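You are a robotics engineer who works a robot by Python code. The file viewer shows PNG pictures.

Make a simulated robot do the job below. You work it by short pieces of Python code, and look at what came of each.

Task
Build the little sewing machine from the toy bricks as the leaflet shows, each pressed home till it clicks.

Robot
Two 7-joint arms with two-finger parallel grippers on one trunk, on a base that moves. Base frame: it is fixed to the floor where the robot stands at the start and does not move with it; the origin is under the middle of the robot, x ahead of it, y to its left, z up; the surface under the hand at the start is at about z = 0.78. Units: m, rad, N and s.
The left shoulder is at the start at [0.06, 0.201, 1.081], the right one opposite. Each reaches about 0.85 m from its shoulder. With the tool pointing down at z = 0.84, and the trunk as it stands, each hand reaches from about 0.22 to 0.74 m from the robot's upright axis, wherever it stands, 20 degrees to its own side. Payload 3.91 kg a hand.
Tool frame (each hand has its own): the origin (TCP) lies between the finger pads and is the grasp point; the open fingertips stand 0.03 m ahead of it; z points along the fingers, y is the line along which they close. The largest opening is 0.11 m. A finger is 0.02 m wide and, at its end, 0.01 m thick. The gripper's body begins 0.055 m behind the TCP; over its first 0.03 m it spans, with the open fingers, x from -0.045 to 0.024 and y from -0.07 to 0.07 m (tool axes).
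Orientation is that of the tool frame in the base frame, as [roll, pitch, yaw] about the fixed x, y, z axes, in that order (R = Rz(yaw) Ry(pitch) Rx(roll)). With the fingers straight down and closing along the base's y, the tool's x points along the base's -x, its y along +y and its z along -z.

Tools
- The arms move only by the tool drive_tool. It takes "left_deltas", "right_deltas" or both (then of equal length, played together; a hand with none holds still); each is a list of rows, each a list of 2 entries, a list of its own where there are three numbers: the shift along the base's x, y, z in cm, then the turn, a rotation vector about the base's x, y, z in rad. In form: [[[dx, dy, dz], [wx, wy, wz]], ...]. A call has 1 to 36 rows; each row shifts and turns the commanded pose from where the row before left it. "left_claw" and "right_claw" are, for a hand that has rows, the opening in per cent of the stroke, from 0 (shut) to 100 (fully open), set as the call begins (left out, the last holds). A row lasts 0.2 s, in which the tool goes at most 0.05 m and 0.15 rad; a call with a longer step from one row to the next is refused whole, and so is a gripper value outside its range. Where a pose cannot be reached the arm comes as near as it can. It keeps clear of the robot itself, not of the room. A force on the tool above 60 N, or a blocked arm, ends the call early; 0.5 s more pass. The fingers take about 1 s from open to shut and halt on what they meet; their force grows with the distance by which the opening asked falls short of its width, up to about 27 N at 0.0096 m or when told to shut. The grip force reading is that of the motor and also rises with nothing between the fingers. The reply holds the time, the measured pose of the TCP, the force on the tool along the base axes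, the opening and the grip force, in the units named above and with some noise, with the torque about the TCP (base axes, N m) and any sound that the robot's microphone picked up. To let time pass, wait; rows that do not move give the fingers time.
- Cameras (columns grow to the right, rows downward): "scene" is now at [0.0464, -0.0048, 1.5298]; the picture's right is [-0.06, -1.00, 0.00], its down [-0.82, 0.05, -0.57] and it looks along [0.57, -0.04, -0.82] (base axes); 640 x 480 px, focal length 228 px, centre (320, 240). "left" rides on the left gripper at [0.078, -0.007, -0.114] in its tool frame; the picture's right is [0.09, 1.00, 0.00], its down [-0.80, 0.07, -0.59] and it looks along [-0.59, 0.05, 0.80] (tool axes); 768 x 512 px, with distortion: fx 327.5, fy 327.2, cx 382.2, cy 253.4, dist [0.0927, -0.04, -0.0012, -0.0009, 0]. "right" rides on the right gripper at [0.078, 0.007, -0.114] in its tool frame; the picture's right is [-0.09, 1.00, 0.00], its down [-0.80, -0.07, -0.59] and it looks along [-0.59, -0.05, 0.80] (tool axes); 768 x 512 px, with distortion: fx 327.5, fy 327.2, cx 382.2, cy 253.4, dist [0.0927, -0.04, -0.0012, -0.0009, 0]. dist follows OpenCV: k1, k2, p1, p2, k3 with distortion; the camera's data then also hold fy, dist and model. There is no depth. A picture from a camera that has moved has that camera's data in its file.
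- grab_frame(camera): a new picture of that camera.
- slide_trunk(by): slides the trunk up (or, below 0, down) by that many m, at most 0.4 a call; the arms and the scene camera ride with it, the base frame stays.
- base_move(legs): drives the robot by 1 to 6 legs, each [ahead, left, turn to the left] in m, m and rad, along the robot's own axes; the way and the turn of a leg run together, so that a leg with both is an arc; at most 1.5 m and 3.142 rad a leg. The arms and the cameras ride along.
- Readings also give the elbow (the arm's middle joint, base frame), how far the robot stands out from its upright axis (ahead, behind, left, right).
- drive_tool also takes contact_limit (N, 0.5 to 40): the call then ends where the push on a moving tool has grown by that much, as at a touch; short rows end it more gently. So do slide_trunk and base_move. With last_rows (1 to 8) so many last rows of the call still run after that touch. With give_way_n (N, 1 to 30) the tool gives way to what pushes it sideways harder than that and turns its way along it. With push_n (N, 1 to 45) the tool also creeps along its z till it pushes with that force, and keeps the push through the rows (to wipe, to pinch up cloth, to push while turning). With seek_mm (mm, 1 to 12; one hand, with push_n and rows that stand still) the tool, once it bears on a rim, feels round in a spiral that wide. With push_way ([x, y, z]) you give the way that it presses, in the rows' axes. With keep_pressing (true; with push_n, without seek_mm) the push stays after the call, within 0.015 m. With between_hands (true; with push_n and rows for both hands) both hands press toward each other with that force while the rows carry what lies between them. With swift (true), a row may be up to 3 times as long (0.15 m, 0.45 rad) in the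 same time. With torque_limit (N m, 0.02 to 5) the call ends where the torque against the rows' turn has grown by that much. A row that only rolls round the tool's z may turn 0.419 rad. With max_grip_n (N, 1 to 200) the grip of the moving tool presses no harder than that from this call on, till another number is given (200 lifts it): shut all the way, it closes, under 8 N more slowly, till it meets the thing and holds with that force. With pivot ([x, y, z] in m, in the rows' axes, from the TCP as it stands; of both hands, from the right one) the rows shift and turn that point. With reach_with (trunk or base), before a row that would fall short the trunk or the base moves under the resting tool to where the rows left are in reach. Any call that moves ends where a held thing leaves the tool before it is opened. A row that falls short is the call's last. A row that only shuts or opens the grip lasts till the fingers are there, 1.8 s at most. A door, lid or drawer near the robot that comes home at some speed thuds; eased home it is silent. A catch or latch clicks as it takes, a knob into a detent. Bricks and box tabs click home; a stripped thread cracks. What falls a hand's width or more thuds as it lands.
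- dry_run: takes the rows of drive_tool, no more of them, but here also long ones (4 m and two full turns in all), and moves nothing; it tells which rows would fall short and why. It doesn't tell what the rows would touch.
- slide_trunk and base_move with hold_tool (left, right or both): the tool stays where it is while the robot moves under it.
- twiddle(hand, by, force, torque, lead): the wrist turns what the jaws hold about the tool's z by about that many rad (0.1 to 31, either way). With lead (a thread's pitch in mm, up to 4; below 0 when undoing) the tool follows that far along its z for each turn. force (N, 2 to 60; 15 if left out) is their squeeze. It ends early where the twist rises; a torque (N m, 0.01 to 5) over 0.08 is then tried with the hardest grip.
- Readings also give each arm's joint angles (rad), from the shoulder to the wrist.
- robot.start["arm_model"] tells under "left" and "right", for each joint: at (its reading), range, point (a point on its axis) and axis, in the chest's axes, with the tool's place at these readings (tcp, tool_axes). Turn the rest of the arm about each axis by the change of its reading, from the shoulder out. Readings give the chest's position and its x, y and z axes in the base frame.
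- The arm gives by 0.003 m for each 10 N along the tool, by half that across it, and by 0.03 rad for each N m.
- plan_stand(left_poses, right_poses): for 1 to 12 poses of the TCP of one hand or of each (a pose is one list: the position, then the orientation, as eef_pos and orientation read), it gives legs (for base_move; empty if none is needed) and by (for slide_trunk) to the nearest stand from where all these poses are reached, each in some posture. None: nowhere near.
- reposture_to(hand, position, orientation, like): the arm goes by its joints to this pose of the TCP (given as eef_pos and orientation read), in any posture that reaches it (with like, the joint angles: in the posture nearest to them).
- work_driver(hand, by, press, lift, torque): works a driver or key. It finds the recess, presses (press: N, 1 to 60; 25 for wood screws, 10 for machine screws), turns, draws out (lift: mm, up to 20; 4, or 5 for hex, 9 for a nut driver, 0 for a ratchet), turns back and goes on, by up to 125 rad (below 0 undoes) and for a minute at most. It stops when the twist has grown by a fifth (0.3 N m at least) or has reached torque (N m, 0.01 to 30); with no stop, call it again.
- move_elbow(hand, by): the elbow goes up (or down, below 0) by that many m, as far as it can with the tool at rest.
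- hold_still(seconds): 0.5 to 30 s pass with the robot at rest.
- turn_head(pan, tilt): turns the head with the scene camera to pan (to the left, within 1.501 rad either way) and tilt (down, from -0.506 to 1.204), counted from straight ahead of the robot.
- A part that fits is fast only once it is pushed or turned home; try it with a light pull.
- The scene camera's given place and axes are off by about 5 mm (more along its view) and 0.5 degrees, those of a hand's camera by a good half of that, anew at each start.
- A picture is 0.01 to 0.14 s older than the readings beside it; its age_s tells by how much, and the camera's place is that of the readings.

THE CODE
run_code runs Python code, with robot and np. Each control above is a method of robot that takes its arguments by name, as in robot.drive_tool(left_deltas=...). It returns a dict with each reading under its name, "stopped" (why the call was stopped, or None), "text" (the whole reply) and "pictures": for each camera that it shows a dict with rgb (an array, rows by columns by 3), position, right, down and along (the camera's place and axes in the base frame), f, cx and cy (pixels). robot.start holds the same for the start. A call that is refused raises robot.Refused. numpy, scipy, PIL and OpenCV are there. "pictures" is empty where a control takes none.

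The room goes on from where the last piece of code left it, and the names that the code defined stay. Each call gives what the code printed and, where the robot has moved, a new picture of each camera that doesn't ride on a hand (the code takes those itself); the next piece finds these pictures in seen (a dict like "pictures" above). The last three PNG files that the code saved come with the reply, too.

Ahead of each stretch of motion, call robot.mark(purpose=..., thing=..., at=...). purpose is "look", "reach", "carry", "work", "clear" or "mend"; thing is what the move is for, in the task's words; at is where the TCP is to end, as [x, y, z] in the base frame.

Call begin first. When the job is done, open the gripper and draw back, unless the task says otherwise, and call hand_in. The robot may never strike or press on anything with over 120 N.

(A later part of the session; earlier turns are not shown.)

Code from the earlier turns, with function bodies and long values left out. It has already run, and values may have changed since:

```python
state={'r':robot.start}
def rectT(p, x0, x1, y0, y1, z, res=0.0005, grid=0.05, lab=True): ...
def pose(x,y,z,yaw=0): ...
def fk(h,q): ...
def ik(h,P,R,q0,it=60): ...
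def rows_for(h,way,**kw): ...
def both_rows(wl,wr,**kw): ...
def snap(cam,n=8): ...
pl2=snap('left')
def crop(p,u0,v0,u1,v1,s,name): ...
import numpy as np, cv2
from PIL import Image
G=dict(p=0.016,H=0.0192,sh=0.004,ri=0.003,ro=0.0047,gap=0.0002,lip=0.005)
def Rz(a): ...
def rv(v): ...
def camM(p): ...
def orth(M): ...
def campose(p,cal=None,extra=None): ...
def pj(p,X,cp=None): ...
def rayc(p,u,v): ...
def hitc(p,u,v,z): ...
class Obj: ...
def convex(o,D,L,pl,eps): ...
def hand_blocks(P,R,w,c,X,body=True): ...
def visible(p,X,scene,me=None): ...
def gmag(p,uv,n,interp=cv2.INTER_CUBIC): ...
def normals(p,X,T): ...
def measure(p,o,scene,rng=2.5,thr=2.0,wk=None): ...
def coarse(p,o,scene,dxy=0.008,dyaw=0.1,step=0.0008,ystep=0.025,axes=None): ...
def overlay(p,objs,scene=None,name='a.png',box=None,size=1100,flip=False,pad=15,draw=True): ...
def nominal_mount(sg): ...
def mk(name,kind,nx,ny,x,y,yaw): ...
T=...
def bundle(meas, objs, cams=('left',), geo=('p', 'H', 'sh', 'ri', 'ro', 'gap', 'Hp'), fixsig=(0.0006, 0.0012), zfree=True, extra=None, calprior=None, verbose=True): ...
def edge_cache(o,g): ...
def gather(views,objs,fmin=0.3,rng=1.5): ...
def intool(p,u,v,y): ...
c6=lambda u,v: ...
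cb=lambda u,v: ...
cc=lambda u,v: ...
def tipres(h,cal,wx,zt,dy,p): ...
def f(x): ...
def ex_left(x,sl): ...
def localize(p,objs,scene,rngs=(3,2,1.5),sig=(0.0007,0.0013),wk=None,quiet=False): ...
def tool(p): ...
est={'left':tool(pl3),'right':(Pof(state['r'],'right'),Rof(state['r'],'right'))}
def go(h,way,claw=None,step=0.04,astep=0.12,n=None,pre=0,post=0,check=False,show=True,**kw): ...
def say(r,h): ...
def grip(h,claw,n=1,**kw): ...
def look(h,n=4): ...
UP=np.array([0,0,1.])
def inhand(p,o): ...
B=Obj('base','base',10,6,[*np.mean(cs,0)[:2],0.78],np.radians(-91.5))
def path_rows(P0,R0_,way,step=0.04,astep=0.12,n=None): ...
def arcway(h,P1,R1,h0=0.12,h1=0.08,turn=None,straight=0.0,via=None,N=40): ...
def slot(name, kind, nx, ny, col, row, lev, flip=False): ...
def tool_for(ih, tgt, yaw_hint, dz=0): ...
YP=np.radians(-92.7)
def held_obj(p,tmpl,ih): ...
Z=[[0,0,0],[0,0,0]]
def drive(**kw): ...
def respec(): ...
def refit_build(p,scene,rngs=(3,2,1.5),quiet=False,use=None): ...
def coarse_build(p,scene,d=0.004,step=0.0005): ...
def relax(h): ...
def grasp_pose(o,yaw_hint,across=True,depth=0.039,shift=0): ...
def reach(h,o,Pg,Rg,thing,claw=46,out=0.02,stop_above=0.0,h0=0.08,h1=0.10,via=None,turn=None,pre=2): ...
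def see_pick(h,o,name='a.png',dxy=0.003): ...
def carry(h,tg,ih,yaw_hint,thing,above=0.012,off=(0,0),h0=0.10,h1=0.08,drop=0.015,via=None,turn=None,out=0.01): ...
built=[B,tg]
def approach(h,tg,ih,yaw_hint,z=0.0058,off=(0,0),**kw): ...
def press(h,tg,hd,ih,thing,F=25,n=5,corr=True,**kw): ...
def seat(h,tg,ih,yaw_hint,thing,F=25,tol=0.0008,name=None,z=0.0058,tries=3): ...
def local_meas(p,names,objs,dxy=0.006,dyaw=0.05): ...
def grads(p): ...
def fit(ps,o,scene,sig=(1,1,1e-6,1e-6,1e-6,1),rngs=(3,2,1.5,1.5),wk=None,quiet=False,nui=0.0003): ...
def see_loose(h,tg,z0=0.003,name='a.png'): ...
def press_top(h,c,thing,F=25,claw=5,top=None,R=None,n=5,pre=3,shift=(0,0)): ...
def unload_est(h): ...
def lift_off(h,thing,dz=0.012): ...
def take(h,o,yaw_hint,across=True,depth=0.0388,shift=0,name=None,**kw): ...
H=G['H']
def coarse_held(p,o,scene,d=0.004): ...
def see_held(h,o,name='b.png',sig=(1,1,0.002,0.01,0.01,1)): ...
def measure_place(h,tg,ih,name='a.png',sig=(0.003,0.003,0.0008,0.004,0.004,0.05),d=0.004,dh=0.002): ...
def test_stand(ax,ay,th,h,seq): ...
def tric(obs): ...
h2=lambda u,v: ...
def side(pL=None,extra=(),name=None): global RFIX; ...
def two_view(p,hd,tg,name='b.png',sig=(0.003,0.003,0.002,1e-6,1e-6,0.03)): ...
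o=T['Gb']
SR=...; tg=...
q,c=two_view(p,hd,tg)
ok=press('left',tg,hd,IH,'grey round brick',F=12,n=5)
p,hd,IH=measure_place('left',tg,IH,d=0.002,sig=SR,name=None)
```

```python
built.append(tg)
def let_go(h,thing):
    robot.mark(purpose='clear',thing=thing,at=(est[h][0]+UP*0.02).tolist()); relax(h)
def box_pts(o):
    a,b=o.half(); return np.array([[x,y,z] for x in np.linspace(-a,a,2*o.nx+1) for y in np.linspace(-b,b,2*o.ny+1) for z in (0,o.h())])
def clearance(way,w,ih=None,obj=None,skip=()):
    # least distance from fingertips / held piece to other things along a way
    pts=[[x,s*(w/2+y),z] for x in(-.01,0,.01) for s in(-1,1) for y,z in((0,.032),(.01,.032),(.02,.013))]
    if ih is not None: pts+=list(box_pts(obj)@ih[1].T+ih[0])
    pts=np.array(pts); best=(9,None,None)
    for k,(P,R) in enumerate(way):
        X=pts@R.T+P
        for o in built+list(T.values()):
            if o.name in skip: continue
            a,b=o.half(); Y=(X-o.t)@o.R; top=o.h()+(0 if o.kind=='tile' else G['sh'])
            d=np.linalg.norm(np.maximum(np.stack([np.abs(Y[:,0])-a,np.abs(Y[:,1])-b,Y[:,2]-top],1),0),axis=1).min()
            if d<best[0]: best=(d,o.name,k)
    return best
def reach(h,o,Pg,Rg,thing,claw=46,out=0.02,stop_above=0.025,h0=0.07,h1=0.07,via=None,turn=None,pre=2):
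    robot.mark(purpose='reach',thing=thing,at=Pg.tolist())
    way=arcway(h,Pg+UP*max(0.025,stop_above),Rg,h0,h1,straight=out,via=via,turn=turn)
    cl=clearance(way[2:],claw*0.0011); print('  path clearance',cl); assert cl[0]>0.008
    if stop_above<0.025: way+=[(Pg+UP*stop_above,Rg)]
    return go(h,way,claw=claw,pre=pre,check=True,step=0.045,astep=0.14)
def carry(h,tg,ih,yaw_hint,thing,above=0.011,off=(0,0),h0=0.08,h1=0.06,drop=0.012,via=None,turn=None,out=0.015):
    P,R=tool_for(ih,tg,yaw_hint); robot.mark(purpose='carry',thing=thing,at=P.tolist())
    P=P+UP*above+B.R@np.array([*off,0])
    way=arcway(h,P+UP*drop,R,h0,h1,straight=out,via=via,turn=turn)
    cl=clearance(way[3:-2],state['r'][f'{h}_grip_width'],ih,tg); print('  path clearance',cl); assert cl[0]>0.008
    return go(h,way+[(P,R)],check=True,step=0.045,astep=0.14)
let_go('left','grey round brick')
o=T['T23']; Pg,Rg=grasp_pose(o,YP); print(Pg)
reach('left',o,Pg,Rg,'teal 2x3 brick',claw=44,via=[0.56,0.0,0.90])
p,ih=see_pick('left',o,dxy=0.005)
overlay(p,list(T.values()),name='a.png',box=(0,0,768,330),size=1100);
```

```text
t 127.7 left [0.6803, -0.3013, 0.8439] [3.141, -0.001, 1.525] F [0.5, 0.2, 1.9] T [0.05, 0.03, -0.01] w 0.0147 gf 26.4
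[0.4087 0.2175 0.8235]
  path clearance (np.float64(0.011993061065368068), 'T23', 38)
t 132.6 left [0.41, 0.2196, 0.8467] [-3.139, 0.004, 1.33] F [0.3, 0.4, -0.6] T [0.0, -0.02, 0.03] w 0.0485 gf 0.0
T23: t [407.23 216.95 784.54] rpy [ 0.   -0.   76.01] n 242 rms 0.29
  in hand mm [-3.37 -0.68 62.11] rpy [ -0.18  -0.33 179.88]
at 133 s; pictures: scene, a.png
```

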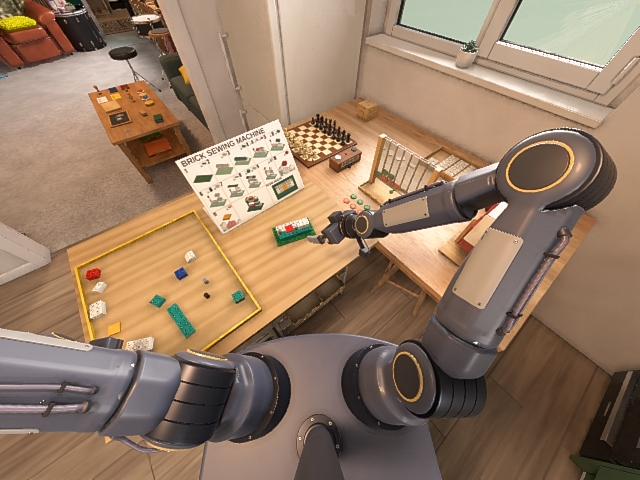

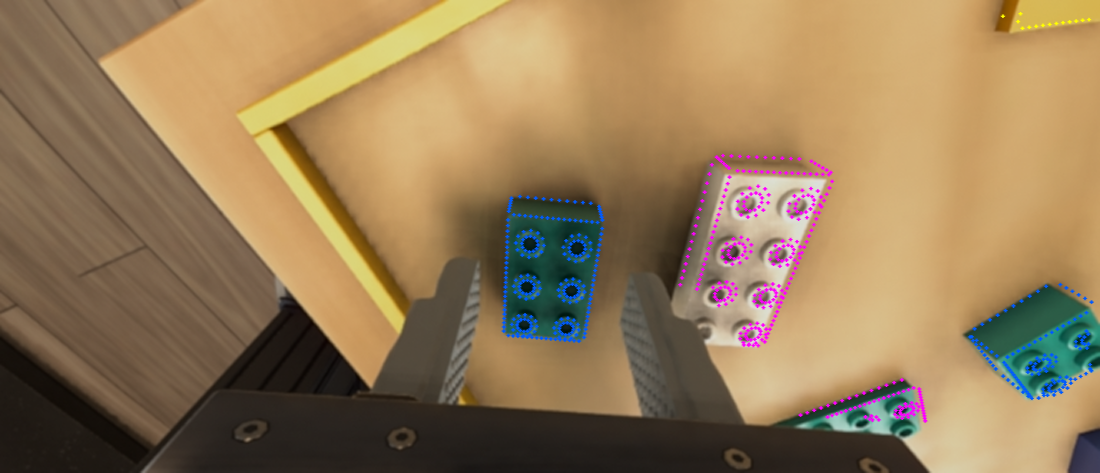

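```python
p,IH=take('left',o,YP)
assert 0.028<state['r']['left_grip_width']<0.033
del T['T23']; tg=slot('T23','brick',3,2,6,2,2*H)
carry('left',tg,IH,YP,'teal 2x3 brick',via=[0.56,0.0,0.92],h0=0.09)
p,hd,IH=measure_place('left',tg,IH,d=0.004)
```

```text
t 133.4 left [0.4078, 0.2181, 0.8251] [3.136, -0.004, 1.331] F [0.2, 0.2, 0.0] T [0.04, 0.0, 0.03] w 0.0485 gf 0.1
t 134.5 left [0.4083, 0.2179, 0.8248] [3.138, -0.002, 1.331] F [0.1, 0.2, 0.2] T [0.02, -0.01, 0.04] w 0.0307 gf 27.1
T23: t [406.74 215.18 784.4 ] rpy [-0.09  0.07 76.16] n 201 rms 0.30
  in hand mm [-0.83  0.14 40.35] rpy [   0.1     0.05 -179.98]
  path clearance (np.float64(0.029559329088026182), 'W23a', 35)
t 138.9 left [0.6845, -0.3998, 0.8725] [3.139, -0.005, 1.511] F [-0.6, -0.2, -1.3] T [0.03, 0.04, -0.01] w 0.0307 gf 26.7
  build [ 685.2 -357.6] yaw -93.09 step [-0.07  0.15  1.85 -0.51  0.07 -0.47] n 825 rms 0.40
  in hand mm [-0.9   0.16 40.3 ] rpy [   0.13    0.01 -179.86]
  off target u,v,z mm [ 2.41  1.01 10.14] rpy [ 0.06 -0.25 -0.18] n 206 rms 0.27
at 139 s; pictures: scene, a.png
```

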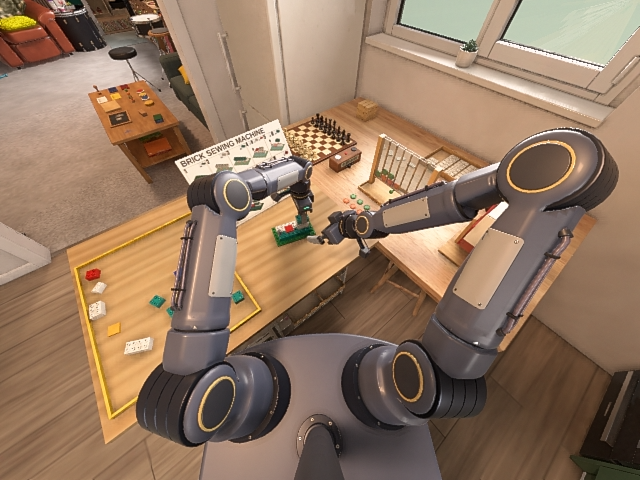

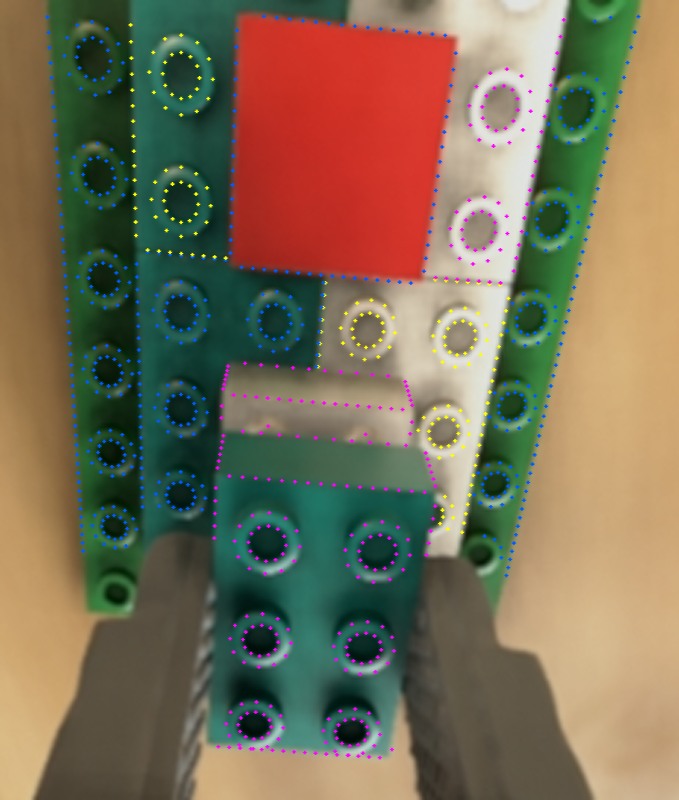

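```python
def toward_shoulder(h):
    r=state['r']; S_=np.array(r['chest position'])+np.array(r['chest axes']).T@np.array([0.058,0.2 if h=='left' else -0.2,0]); d=S_-est[h][0]; d[2]=0; return d/np.linalg.norm(d)
def press(h,tg,hd,ih,thing,F=25,n=5,corr=True,comp=0.00004,**kw):
    robot.mark(purpose='work',thing=thing,at=(est[h][0]+tg.t-hd.t).tolist())
    dv=(tg.t-hd.t)*corr; dv[2]=0; dw=-np.radians(hd.ang[2])*corr*(tg.kind!='round')
    k=toward_shoulder(h)*comp*F; state['comp']=k
    rows=[[(dv*100).tolist(),[0,0,float(dw)]],Z]+[[(k*50).tolist(),[0,0,0]]]*2+[Z]*(n-4)
    r=drive(**{f'{h}_deltas':rows},push_n=F,**kw); say(r,h); return 'click' in r['text']
def relax(h):
    k=state.pop('comp',np.zeros(3))
    r=drive(**{f'{h}_deltas':[[(-k*100).tolist(),[0,0,0]],Z]},push_n=1); say(r,h); est[h]=tool(look(h,1)); return r
ok,p,hd,IH=seat('left',tg,IH,YP,'teal 2x3 brick',z=0.0056,F=22); print(ok)
```

```text
t 139.4 left [0.6832, -0.3958, 0.8698] [3.139, -0.003, 1.514] F [-0.7, 0.0, 0.6] T [-0.01, 0.02, 0.0] w 0.0307 gf 26.5
  build [ 685.6 -356.2] yaw -93.20 step [-0.05 -0.08 -1.77  0.74 -0.07 -0.2 ] n 830 rms 0.38
  in hand mm [-0.88  0.15 40.28] rpy [   0.16   -0.02 -179.87]
  off target u,v,z mm [-0.16 -0.41  6.49] rpy [-0.01 -0.3  -0.12] n 208 rms 0.25
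t 140.6 left [0.6834, -0.3965, 0.8666] [3.135, -0.002, 1.512] F [-3.4, 1.0, 22.2] T [0.03, 0.04, -0.01] w 0.0307 gf 27.0
  build [ 686.  -357.9] yaw -93.12 step [-0.07 -0.16  1.35 -0.12 -0.14 -0.13] n 806 rms 0.39
  in hand mm [-0.85  0.09 40.18] rpy [   0.17   -0.04 -179.85]
  off target u,v,z mm [ 0.45 -0.75  4.  ] rpy [-0.2  -0.14 -0.15] n 208 rms 0.25
False
at 141 s; pictures: scene
```

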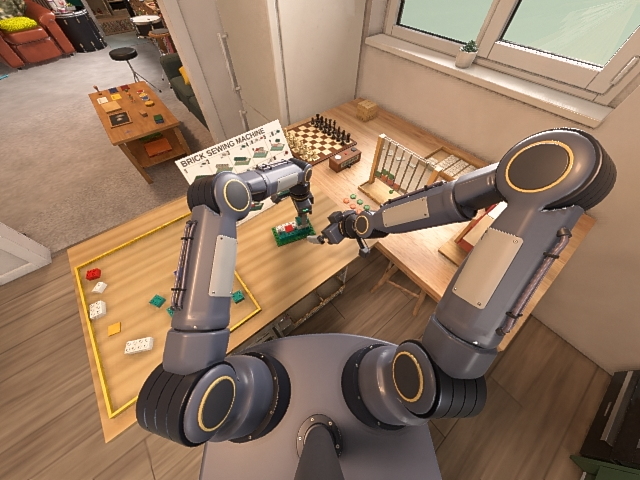

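```python
robot.mark(purpose='mend',thing='teal 2x3 brick',at=(est['left'][0]+tg.t-hd.t).tolist())
k=state.pop('comp'); dv=tg.t-hd.t; dv[2]=0
r=drive(left_deltas=[Z,[((dv*0.8-k*0.5)*100).tolist(),[0,0,0]],Z,Z],push_n=2); say(r,'left')
p,hd,IH=measure_place('left',tg,IH,d=0.002,name=None)
```

```text
t 141.6 left [0.6849, -0.3958, 0.8654] [3.141, -0.005, 1.523] F [-0.8, 0.3, -0.5] T [-0.04, 0.01, 0.0] w 0.0307 gf 26.7
  build [ 685.  -356.5] yaw -93.09 step [-0.09 -0.16  0.48  0.18 -0.14 -0.25] n 822 rms 0.39
  in hand mm [-0.82  0.09 40.13] rpy [   0.18   -0.07 -179.88]
  off target u,v,z mm [0.13 0.14 3.29] rpy [ 0.07 -0.25  0.18] n 204 rms 0.24
at 142 s; pictures: scene
```

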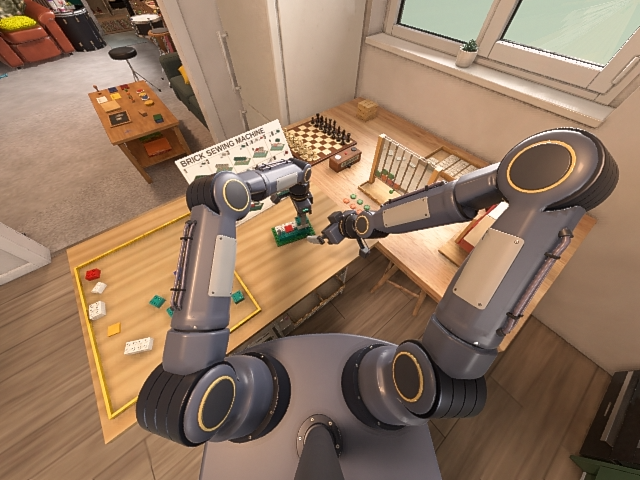

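```python
ok=press('left',tg,hd,IH,'teal 2x3 brick',F=22,corr=False); print(ok)
p,hd,IH=measure_place('left',tg,IH,d=0.002,name=None)
```

```text
t 142.8 left [0.6842, -0.396, 0.8638] [3.136, -0.001, 1.52] F [-2.0, 1.2, 22.2] T [0.12, 0.16, 0.01] w 0.0307 gf 27.2
    | heard: click
True
  build [ 685.8 -356.5] yaw -92.90 step [-0.12  0.01  3.31  0.89 -0.19 -0.13] n 796 rms 0.39
  in hand mm [-0.81  0.09 40.1 ] rpy [   0.2    -0.08 -179.84]
  off target u,v,z mm [ 0.12  0.14 -0.05] rpy [-0.11 -0.2   0.24] n 209 rms 0.24
at 143 s; pictures: scene
```

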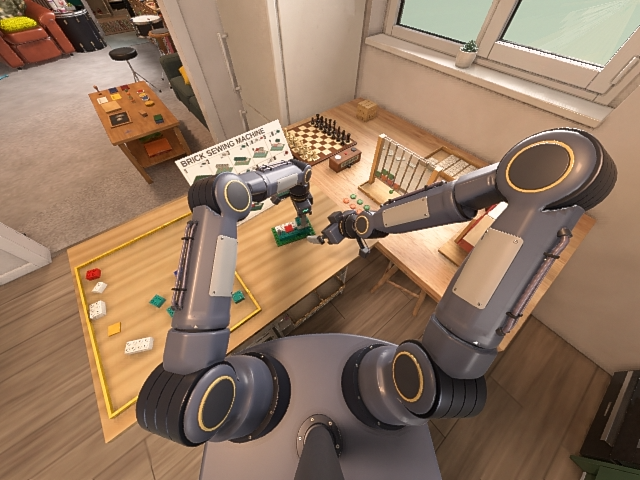

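```python
built.append(tg)
def seat(h,tg,ih,yaw_hint,thing,F=22,name=None,z=0.0054,sig=(0.003,0.003,0.0008,0.004,0.004,0.05),two=False,dopress=True):
    def meas_():
        p,hd,ih2=measure_place(h,tg,ih,name=None,d=0.002,sig=sig)
        if two:
            q,c=two_view(p,hd,tg,name=None); return p,c,inhand(p,c)
        return p,hd,ih2
    for k in range(3):
        approach(h,tg,ih,yaw_hint,z=z); p,hd,ih=meas_()
        if np.abs(hd.off[:2]).max()<=0.0012 and (abs(hd.ang[2])<=1 or tg.kind=='round'): break
        if np.abs(hd.off[:2]).max()>0.003 or k==2:
            print('NOT PRESSED: off too large'); return False,p,hd,ih
    robot.mark(purpose='work',thing=thing,at=(est[h][0]+tg.t-hd.t).tolist())
    for k in range(3):
        dv=tg.t-hd.t; dv[2]=0; dw=-np.radians(hd.ang[2])*(tg.kind!='round')
        r=drive(**{f'{h}_deltas':[[(dv*100).tolist(),[0,0,float(dw)]],Z,Z]},push_n=2.5); say(r,h); clicked='click' in r['text']
        p,hd,ih=meas_()
        if clicked: return True,p,hd,ih
        if np.abs(hd.off[:2]).max()<=0.00045 or hd.off[2]<0.0032: break
        if k==2: print('NOT PRESSED: not in the lead-in'); return False,p,hd,ih
    if not dopress: return False,p,hd,ih
    ok=press(h,tg,hd,ih,thing,F,corr=False)
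    p,hd,ih=measure_place(h,tg,ih,name=name,d=0.002,sig=sig); return ok,p,hd,ih
let_go('left','teal 2x3 brick')
o=T['Ga']; Pg,Rg=grasp_pose(o,YP); print(Pg)
P,R=est['left']
reach('left',o,Pg,Rg,'grey round brick',claw=36,h0=0.05,h1=0.08)
p,ih=see_pick('left',o,dxy=0.005)
overlay(p,list(T.values()),name='a.png',box=(0,0,768,330),size=1100);
```

```text
t 143.5 left [0.6844, -0.3962, 0.8637] [3.138, -0.001, 1.52] F [0.0, 1.2, 2.1] T [-0.04, -0.06, 0.03] w 0.0307 gf 27.4
[0.6047 0.0003 0.8235]
  path clearance (np.float64(0.011452396477302298), 'T23', 0)
t 147.6 left [0.6048, 0.002, 0.8472] [3.14, 0.0, 1.52] F [0.4, 1.4, 0.6] T [0.01, -0.01, 0.01] w 0.0393 gf 0.0
Ga: t [603.8    0.54 784.54] rpy [ -0.     0.   -12.18] n 82 rms 0.41
  in hand mm [-2.09  1.1  63.89] rpy [-0.05  0.01 80.79]
at 148 s; pictures: scene, a.png
```

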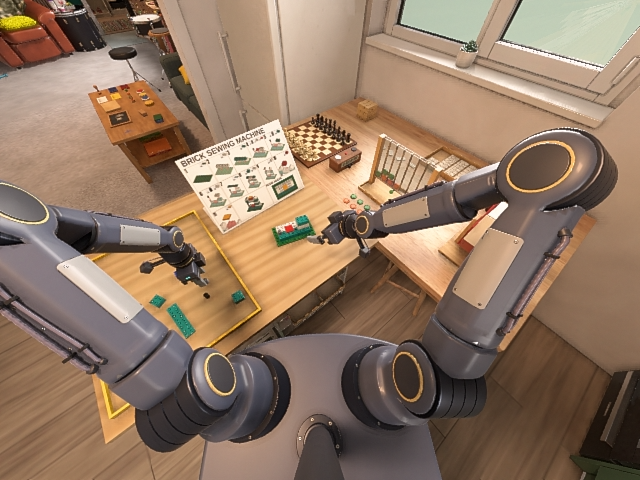

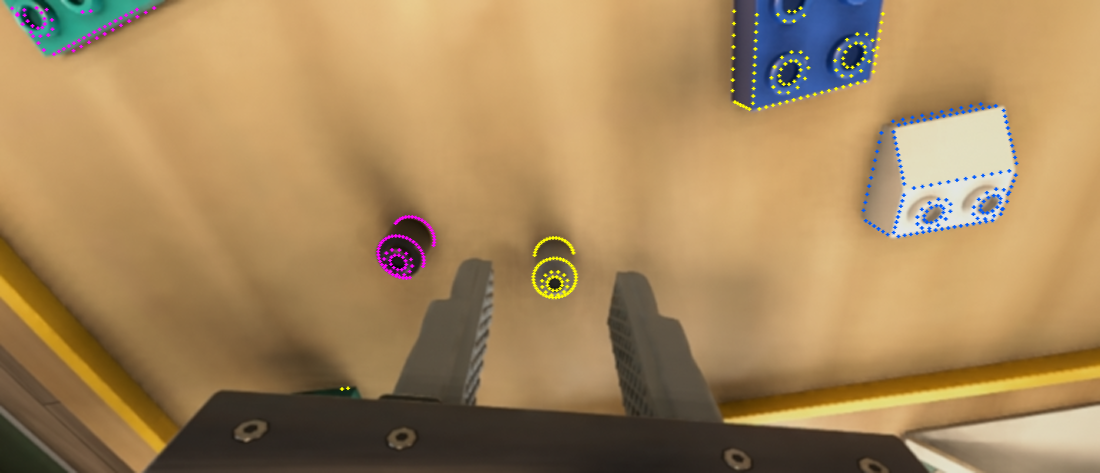

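```python
p,IH=take('left',o,YP,depth=0.038)
assert 0.012<state['r']['left_grip_width']<0.017
del T['Ga']; tg=slot('Ga','round',1,1,1,2,2*H)
carry('left',tg,IH,YP,'grey round brick',h0=0.07,h1=0.04)
p,hd,IH=measure_place('left',tg,IH,d=0.004,sig=SR)
q,c=two_view(p,hd,tg)
```

```text
t 148.3 left [0.6051, 0.0005, 0.8223] [-3.141, 0.0, 1.52] F [-0.7, -0.1, 0.2] T [0.01, 0.02, 0.01] w 0.0393 gf 0.1
t 149.0 left [0.6052, 0.0009, 0.8225] [-3.141, 0.0, 1.52] F [-0.2, -0.5, -0.2] T [-0.02, 0.02, 0.01] w 0.0143 gf 26.5
Ga: t [603.89  -0.83 784.25] rpy [  0.13   0.04 -12.18] n 50 rms 0.33
  in hand mm [-0.88  0.28 38.44] rpy [ 0.2   0.05 80.86]
  path clearance (np.float64(0.024337055695672825), 'Gb', 35)
t 151.7 left [0.6822, -0.3004, 0.8719] [3.141, 0.0, 1.529] F [-0.7, 0.5, 0.6] T [0.01, -0.01, 0.03] w 0.0143 gf 26.8
  build [ 684.6 -356.3] yaw -93.11 step [-0.24  0.68 -3.55 -1.5  -0.1  -0.62] n 570 rms 0.31
  in hand mm [-0.9   0.22 38.45] rpy [ 0.23  0.08 80.86]
  off target u,v,z mm [ 0.47  1.72 11.38] rpy [ 0.34  0.11 -8.55] n 49 rms 0.26
  view fix [-5.21  2.91  0.35  1.02 -0.78 -2.53] n 1588 rms 0.39
  two views off u,v,z [ 0.3   1.68 11.77] n 68 rms 0.30
at 152 s; pictures: scene, a.png, b.png
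```

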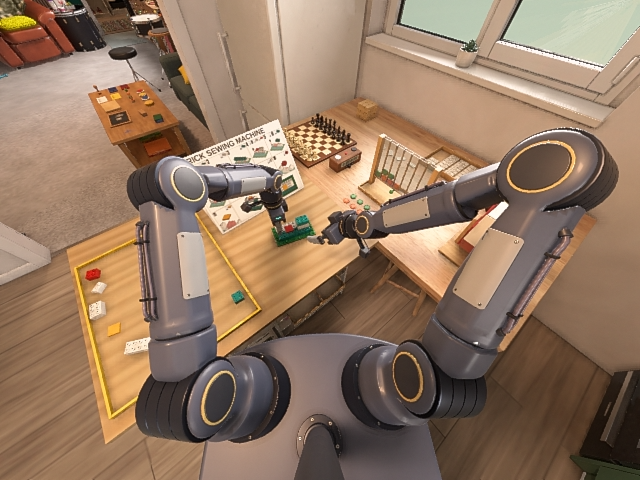

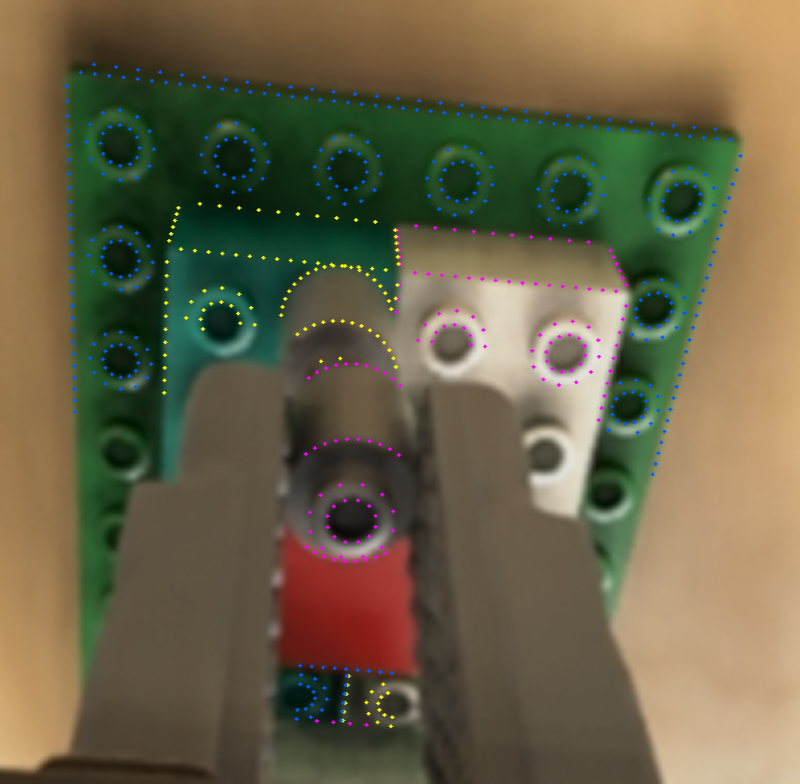

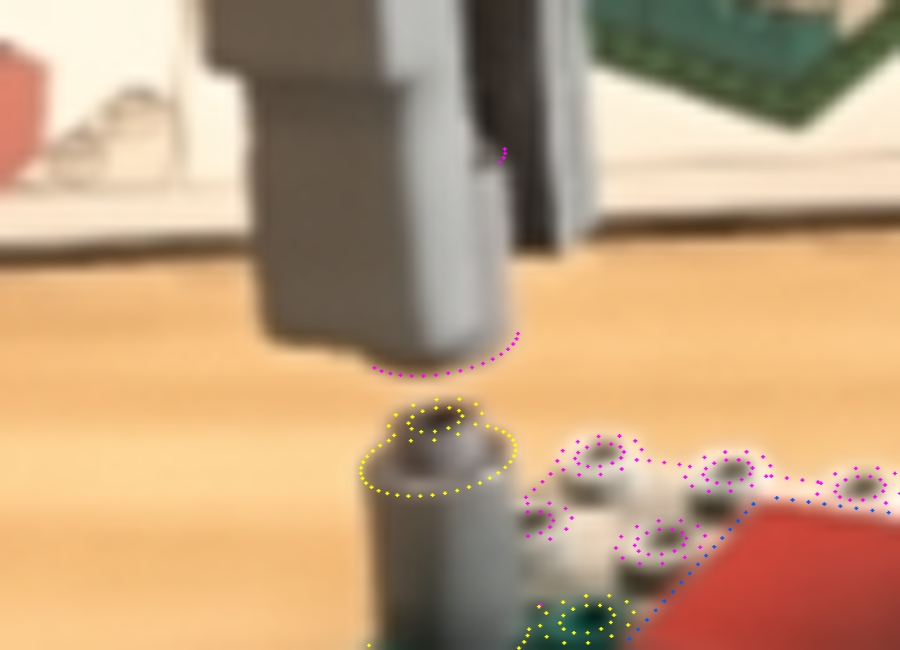

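```python
ok,p,hd,IH=seat('left',tg,IH,YP,'grey round brick',F=10,sig=SR); print(ok)
```

```text
t 152.5 left [0.6813, -0.2999, 0.867] [-3.141, 0.0, 1.529] F [-0.5, -0.4, -0.3] T [0.01, 0.0, 0.01] w 0.0143 gf 26.6
  build [ 684.7 -357. ] yaw -93.00 step [ 0.13 -0.71  1.89  1.11 -0.49 -0.51] n 544 rms 0.34
  in hand mm [-0.83  0.18 38.46] rpy [ 0.31  0.15 80.86]
  off target u,v,z mm [0.18 0.48 5.35] rpy [ 0.35  0.27 -8.58] n 51 rms 0.28
t 153.3 left [0.6802, -0.2999, 0.864] [-3.141, 0.0, 1.529] F [-0.7, 0.2, 1.3] T [0.06, -0.01, 0.0] w 0.0143 gf 27.2
  build [ 684.2 -354.8] yaw -92.77 step [ 0.44  0.21  3.97  0.45 -0.41 -0.42] n 534 rms 0.35
  in hand mm [-0.83  0.2  38.47] rpy [ 0.36  0.18 80.86]
  off target u,v,z mm [0.22 0.42 3.3 ] rpy [ 0.47  0.25 -8.84] n 50 rms 0.27
t 154.5 left [0.6803, -0.3002, 0.8611] [3.141, 0.0, 1.529] F [-2.1, 2.2, 10.8] T [0.04, 0.1, 0.0] w 0.0143 gf 26.9
    | heard: click
  build [ 684.8 -356.6] yaw -92.80 step [ 0.1  -0.29 -0.61  0.35 -0.06 -0.39] n 519 rms 0.33
  in hand mm [-0.81  0.22 38.48] rpy [ 0.45  0.2  80.86]
  off target u,v,z mm [ 0.3   0.49 -0.21] rpy [ 0.49  0.25 -8.81] n 51 rms 0.31
True
at 155 s; pictures: scene
```

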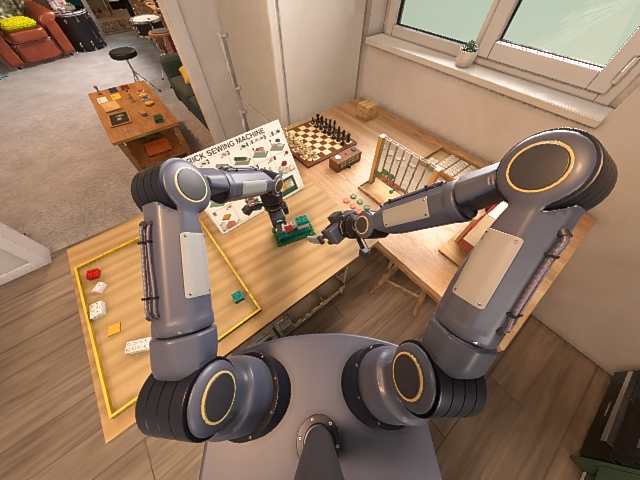

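```python
built.append(tg)
im=rectT(dict(pl2,position=campose(pl2)[0],right=campose(pl2)[1][:,0],down=campose(pl2)[1][:,1],along=campose(pl2)[1][:,2]),0.53,0.72,0.26,0.42,0.792,0.0002,grid=0.02)
Image.fromarray(im).save('a.png'); print(T['W23b'].t,np.degrees(T['W23b'].yaw))
```

```text
[0.6486 0.3292 0.7845] 6.326407634035163
at 155 s; pictures: a.png
```

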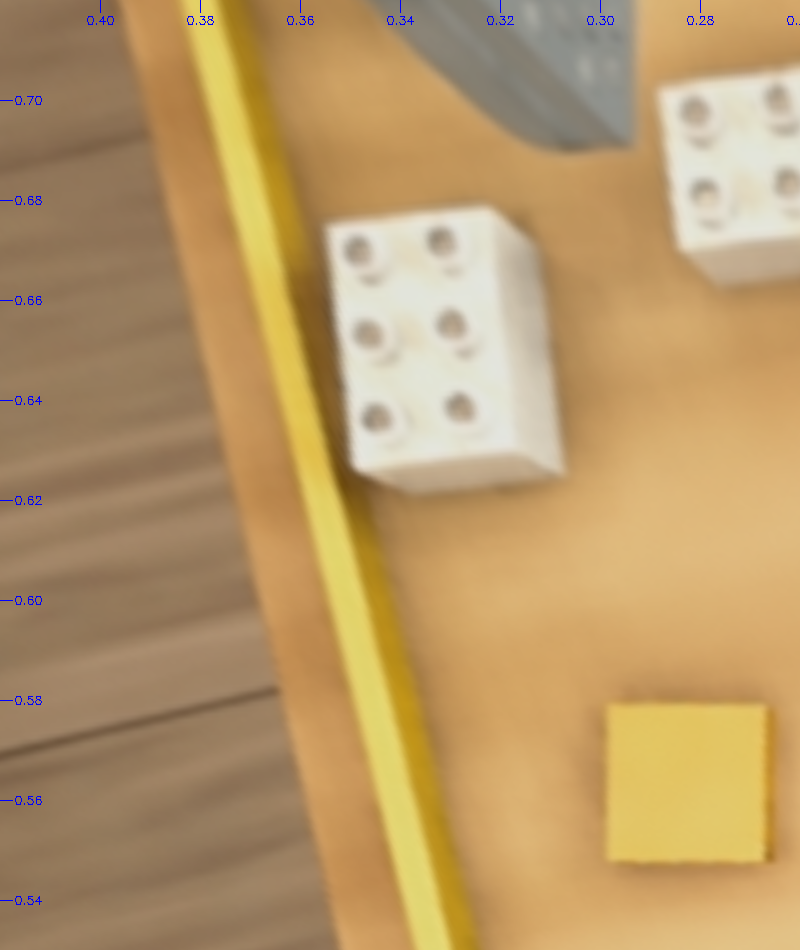

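```python
let_go('left','grey round brick')
o=T['W23b']; Pg,Rg=grasp_pose(o,0,depth=0.042); print(Pg)
reach('left',o,Pg,Rg,'white 2x3 brick',claw=40,h0=0.05,h1=0.08)
p,ih=see_pick('left',o,dxy=0.005)
overlay(p,list(T.values()),name='a.png',box=(0,0,768,330),size=1100);
```

```text
t 155.2 left [0.6803, -0.3002, 0.8612] [-3.141, 0.0, 1.529] F [0.4, -0.2, -1.1] T [-0.05, 0.0, 0.0] w 0.0143 gf 27.3
[0.6486 0.3292 0.8265]
  path clearance (np.float64(0.013132398349020632), 'W23b', 38)
t 160.7 left [0.6493, 0.3302, 0.8515] [-3.138, 0.001, -3.031] F [-0.5, -0.1, 0.1] T [0.01, 0.0, 0.0] w 0.0444 gf 0.1
W23b: t [649.73 328.13 784.54] rpy [-0.   -0.    6.42] n 239 rms 0.17
  in hand mm [ 0.   -0.96 66.39] rpy [0.17 0.03 0.14]
at 161 s; pictures: scene, a.png
```

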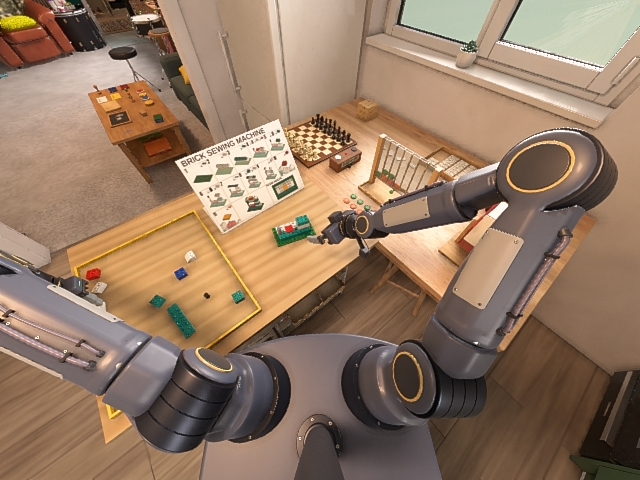

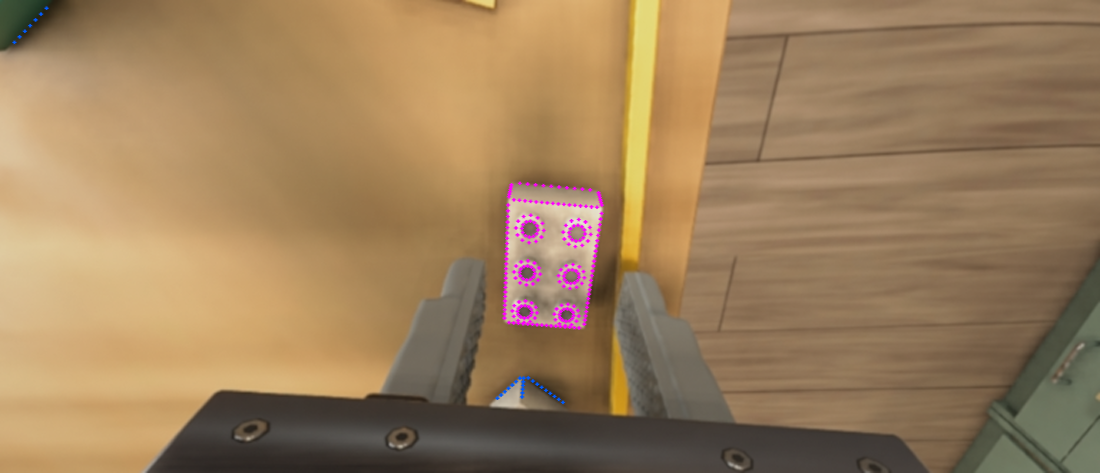

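```python
p,IH=take('left',o,0,depth=0.0418)
assert 0.028<state['r']['left_grip_width']<0.033
del T['W23b']; tg=slot('W23b','brick',3,2,6,2,3*H)
carry('left',tg,IH,YP,'white 2x3 brick',h0=0.11,h1=0.05)
p,hd,IH=measure_place('left',tg,IH,d=0.004)
```

```text
t 161.5 left [0.6499, 0.3293, 0.8285] [3.136, 0.005, -3.032] F [-0.1, -0.6, 3.4] T [0.07, 0.07, 0.04] w 0.044 gf 0.0
t 162.5 left [0.6482, 0.3297, 0.8271] [3.135, 0.005, -3.032] F [-0.4, 0.9, 2.8] T [0.11, 0.05, 0.0] w 0.0304 gf 27.7
W23b: t [649.29 329.27 783.56] rpy [ 0.27 -0.29  5.79] n 207 rms 0.22
  in hand mm [-1.01 -0.06 43.63] rpy [-0.22  0.01 -0.43]
  path clearance (np.float64(0.02586491267999193), 'T23', 35)
t 167.7 left [0.6825, -0.3957, 0.8966] [-3.138, 0.001, 1.531] F [-0.3, 0.4, -0.2] T [0.02, -0.02, 0.03] w 0.0307 gf 27.0
  build [ 684.5 -356.6] yaw -92.63 step [ 0.24 -0.52  3.    1.33 -0.49 -0.08] n 926 rms 0.35
  in hand mm [-1.15  0.07 43.76] rpy [-0.25  0.05 -0.22]
  off target u,v,z mm [-0.34 -0.36 10.99] rpy [-0.43 -0.13  0.23] n 209 rms 0.20
at 168 s; pictures: scene, a.png
```

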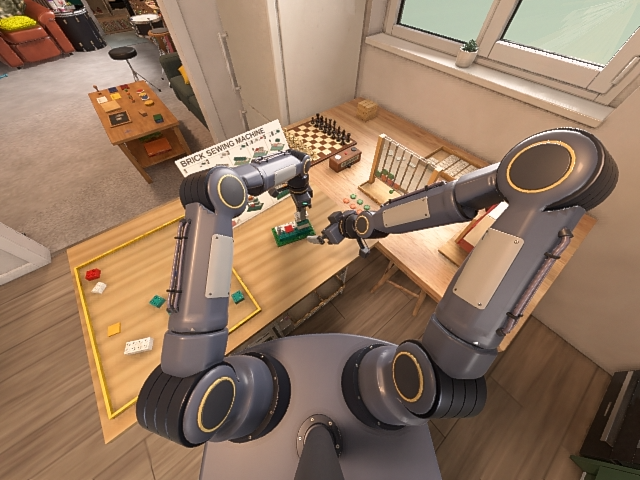

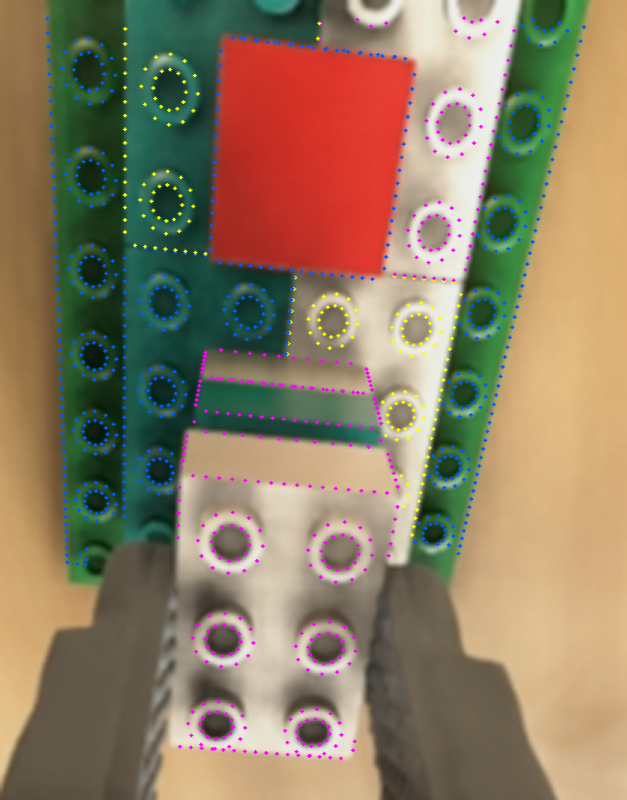

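```python
ok,p,hd,IH=seat('left',tg,IH,YP,'white 2x3 brick',F=22); print(ok)
```

```text
t 168.4 left [0.6844, -0.3956, 0.8922] [3.137, -0.004, 1.525] F [0.1, -0.9, -0.4] T [-0.01, -0.02, -0.03] w 0.0307 gf 26.8
  build [ 684.5 -356.7] yaw -92.66 step [ 0.03 -0.08 -0.53  0.51 -0.73 -0.21] n 909 rms 0.37
  in hand mm [-1.18  0.06 43.82] rpy [-0.28  0.08 -0.18]
  off target u,v,z mm [0.17 0.81 6.07] rpy [-0.04  0.32 -0.17] n 209 rms 0.18
t 169.3 left [0.6828, -0.396, 0.8888] [3.134, -0.003, 1.532] F [0.5, -0.8, 1.8] T [-0.03, -0.03, -0.05] w 0.0307 gf 26.7
  build [ 683.8 -356.4] yaw -92.78 step [-0.25  0.29 -1.98 -0.47 -0.17  0.06] n 901 rms 0.36
  in hand mm [-1.18  0.05 43.83] rpy [-0.31  0.09 -0.18]
  off target u,v,z mm [0.16 0.2  3.54] rpy [0.09 0.3  0.32] n 208 rms 0.19
t 170.4 left [0.6831, -0.3958, 0.8853] [3.134, -0.001, 1.532] F [-1.9, 1.5, 22.8] T [0.07, 0.13, -0.06] w 0.0307 gf 26.5
    | heard: click
  build [ 682.9 -356.5] yaw -92.74 step [ 0.11 -0.03  0.59 -0.08 -0.75  0.05] n 891 rms 0.37
  in hand mm [-1.17  0.03 43.78] rpy [-0.34  0.07 -0.17]
  off target u,v,z mm [ 0.1   0.27 -0.07] rpy [0.05 0.18 0.35] n 208 rms 0.18
True
at 170 s; pictures: scene
```

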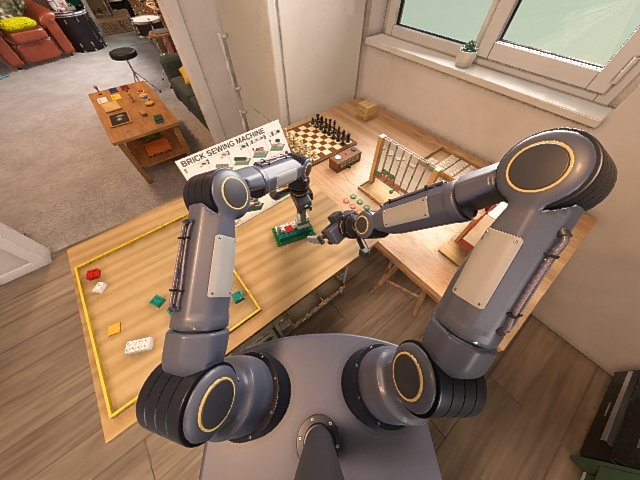

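```python
built.append(tg)
let_go('left','white 2x3 brick')
o=T['K']; Pg,Rg=grasp_pose(o,YP); print(Pg)
reach('left',o,Pg,Rg,'black round brick',claw=36,h0=0.04,h1=0.09)
p,ih=see_pick('left',o,dxy=0.005)
overlay(p,list(T.values()),name='a.png',box=(0,0,768,330),size=1100);
```

```text
t 171.0 left [0.6833, -0.3958, 0.8854] [3.134, -0.001, 1.532] F [-1.2, -1.0, 2.7] T [-0.15, -0.12, -0.07] w 0.0307 gf 26.9
[0.5494 0.0063 0.8235]
  path clearance (np.float64(0.014192032091038871), 'K', 38)
t 174.7 left [0.5517, 0.0069, 0.8478] [3.14, -0.002, 1.522] F [-0.7, 0.4, 0.6] T [-0.03, -0.01, 0.01] w 0.0394 gf 0.1
K: t [548.89   5.94 784.54] rpy [ -0.     0.   -13.28] n 81 rms 0.28
  in hand mm [-0.85 -1.98 63.36] rpy [-0.16  0.03 79.51]
at 175 s; pictures: scene, a.png
```

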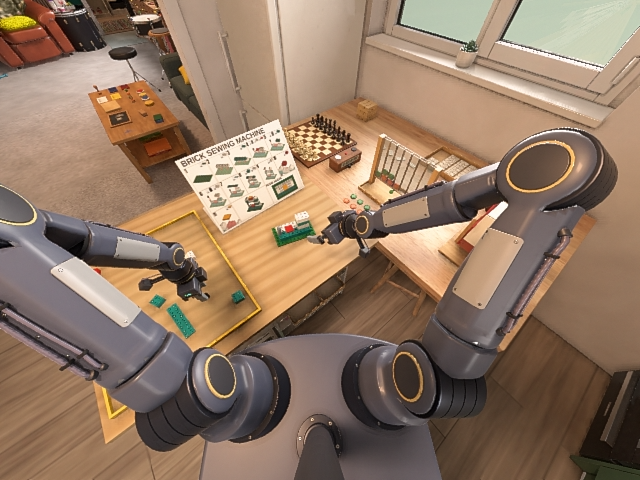

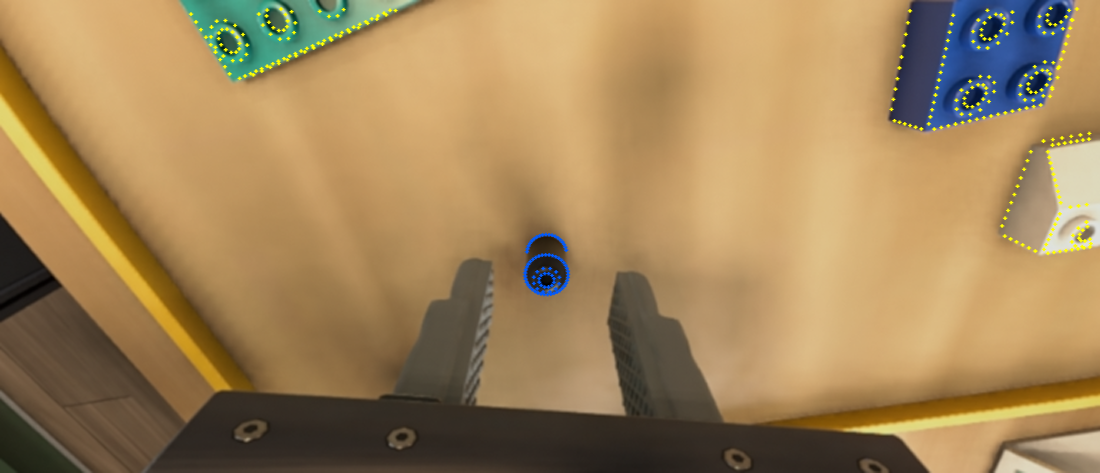

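```python
p,IH=take('left',o,YP,depth=0.038,name='c.png')
assert 0.012<state['r']['left_grip_width']<0.017
del T['K']; tg=slot('K','round',1,1,1,2,3*H); SR=(0.003,0.003,0.0004,0.001,0.001,1e-6)
carry('left',tg,IH,YP,'black round brick',h0=0.09,h1=0.04)
p,hd,IH=measure_place('left',tg,IH,d=0.004,sig=SR)
q,c=two_view(p,hd,tg)
```

```text
t 176.2 left [0.5509, 0.0047, 0.8231] [3.14, -0.004, 1.522] F [-0.5, 0.9, 0.5] T [0.0, -0.01, 0.0] w 0.0394 gf 0.1
t 177.2 left [0.5504, 0.0047, 0.8229] [-3.141, -0.004, 1.522] F [0.1, 0.6, 0.0] T [0.0, -0.01, 0.02] w 0.0142 gf 27.3
K: t [548.72   5.08 784.38] rpy [  0.03   0.02 -13.28] n 52 rms 0.31
  in hand mm [ 0.22  0.27 38.66] rpy [-0.16  0.01 79.46]
  path clearance (np.float64(0.02436075961808653), 'Ga', 35)
t 179.9 left [0.6777, -0.3007, 0.8918] [-3.139, 0.004, 1.524] F [-0.1, 0.7, -0.1] T [0.0, -0.02, 0.04] w 0.0142 gf 27.0
  build [ 684.  -356.3] yaw -92.95 step [ 0.65 -0.34  6.34  0.2  -0.49 -0.61] n 645 rms 0.32
  in hand mm [ 0.33  0.25 38.67] rpy [-0.16  0.01 79.46]
  off target u,v,z mm [ 0.96 -1.3  11.19] rpy [ -0.38   0.03 -10.36] n 49 rms 0.27
  view fix [-5.12  3.24  0.31  1.26 -0.29 -3.07] n 1664 rms 0.39
  two views off u,v,z [ 0.71 -1.35 11.65] n 70 rms 0.27
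at 180 s; pictures: scene, c.png, a.png, b.png
```

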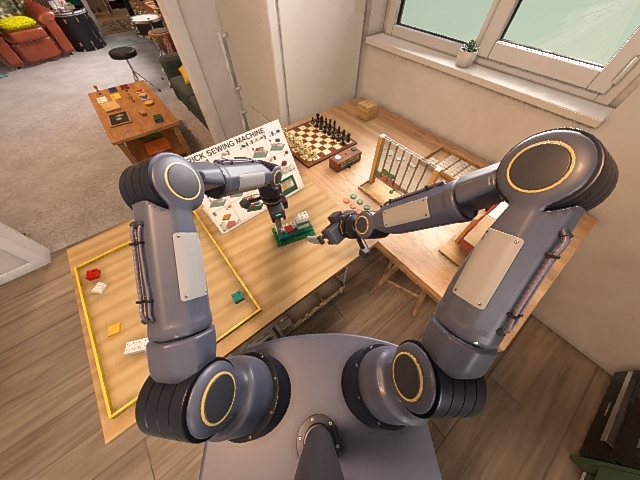

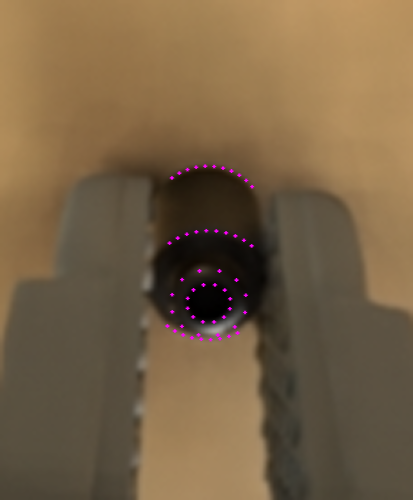

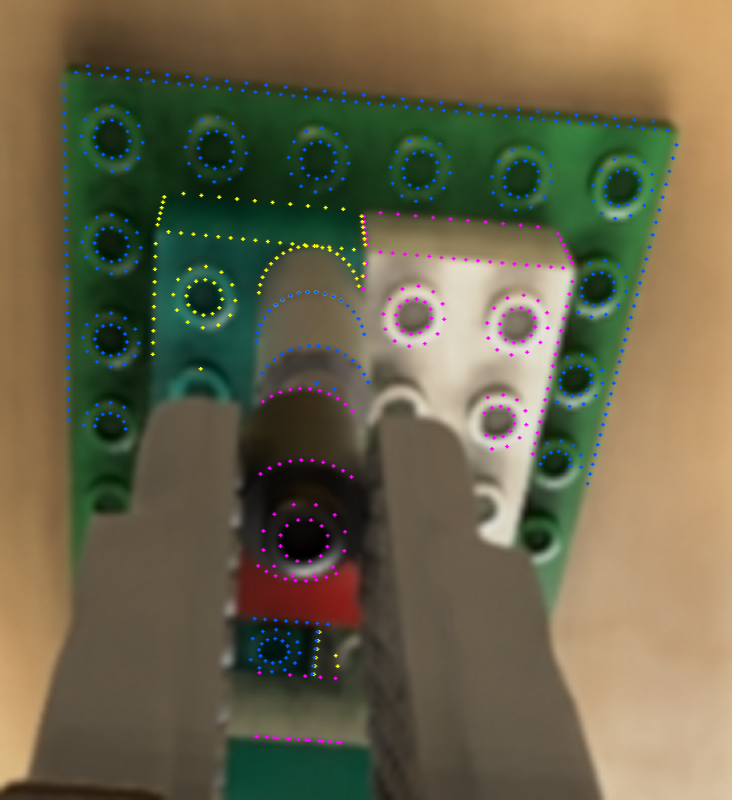

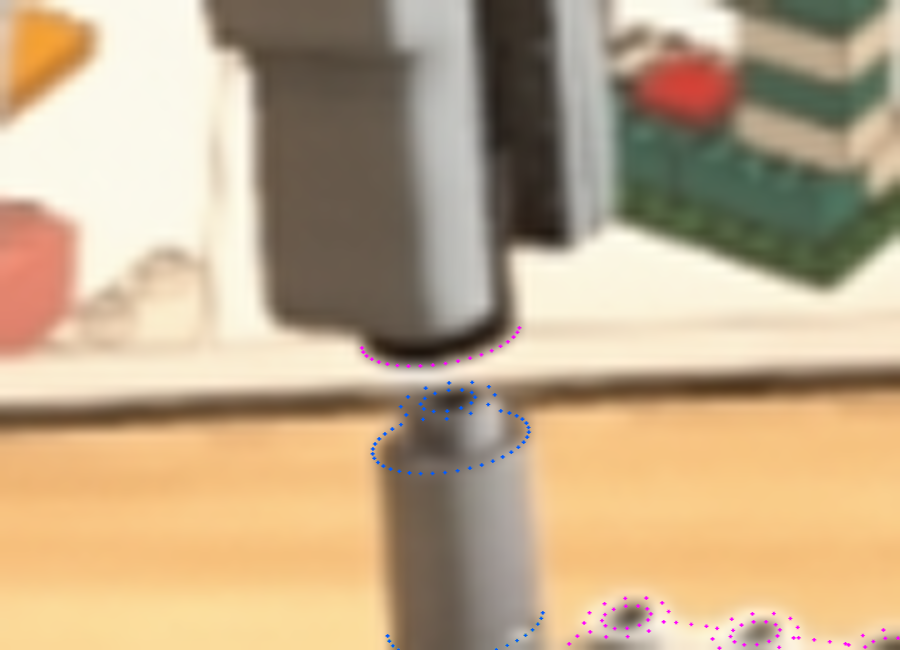

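```python
tgb=slot('K','round',1,1,1+0.25/16,2+0.35/16,3*H)
ok,p,hd,IH=seat('left',tgb,IH,YP,'black round brick',F=10,sig=SR); print(ok)
```

```text
t 180.8 left [0.6804, -0.3009, 0.8842] [-3.139, 0.003, 1.523] F [0.4, 0.0, -0.7] T [-0.01, -0.02, -0.02] w 0.0142 gf 27.0
  build [ 684.6 -356.4] yaw -92.87 step [ 0.08 -0.07  1.39  0.23 -0.39 -0.45] n 621 rms 0.34
  in hand mm [ 0.34  0.27 38.68] rpy [-0.16  0.01 79.46]
  off target u,v,z mm [-0.89 -0.01  4.73] rpy [ -0.42   0.1  -10.42] n 43 rms 0.34
t 181.6 left [0.681, -0.301, 0.8832] [-3.139, 0.003, 1.523] F [1.4, 0.3, 3.0] T [0.0, -0.01, 0.02] w 0.0142 gf 27.1
  build [ 685.5 -357.4] yaw -92.80 step [ 0.35 -0.02  1.25  0.29 -0.48 -0.34] n 614 rms 0.33
  in hand mm [ 0.31  0.27 38.7 ] rpy [-0.16  0.01 79.46]
  off target u,v,z mm [0.21 0.12 3.  ] rpy [ -0.33   0.04 -10.39] n 43 rms 0.29
t 182.8 left [0.6797, -0.3015, 0.8806] [3.139, 0.002, 1.524] F [-0.2, 0.5, 10.5] T [0.09, 0.02, 0.0] w 0.0142 gf 26.8
    | heard: click
  build [ 684.8 -356.3] yaw -92.90 step [-0.16 -0.36 -1.68  0.35 -0.2  -0.52] n 634 rms 0.35
  in hand mm [ 0.33  0.26 38.7 ] rpy [-0.16  0.01 79.46]
  off target u,v,z mm [ 0.25  0.22 -0.19] rpy [ -0.27  -0.08 -10.39] n 49 rms 0.26
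True
at 183 s; pictures: scene
```

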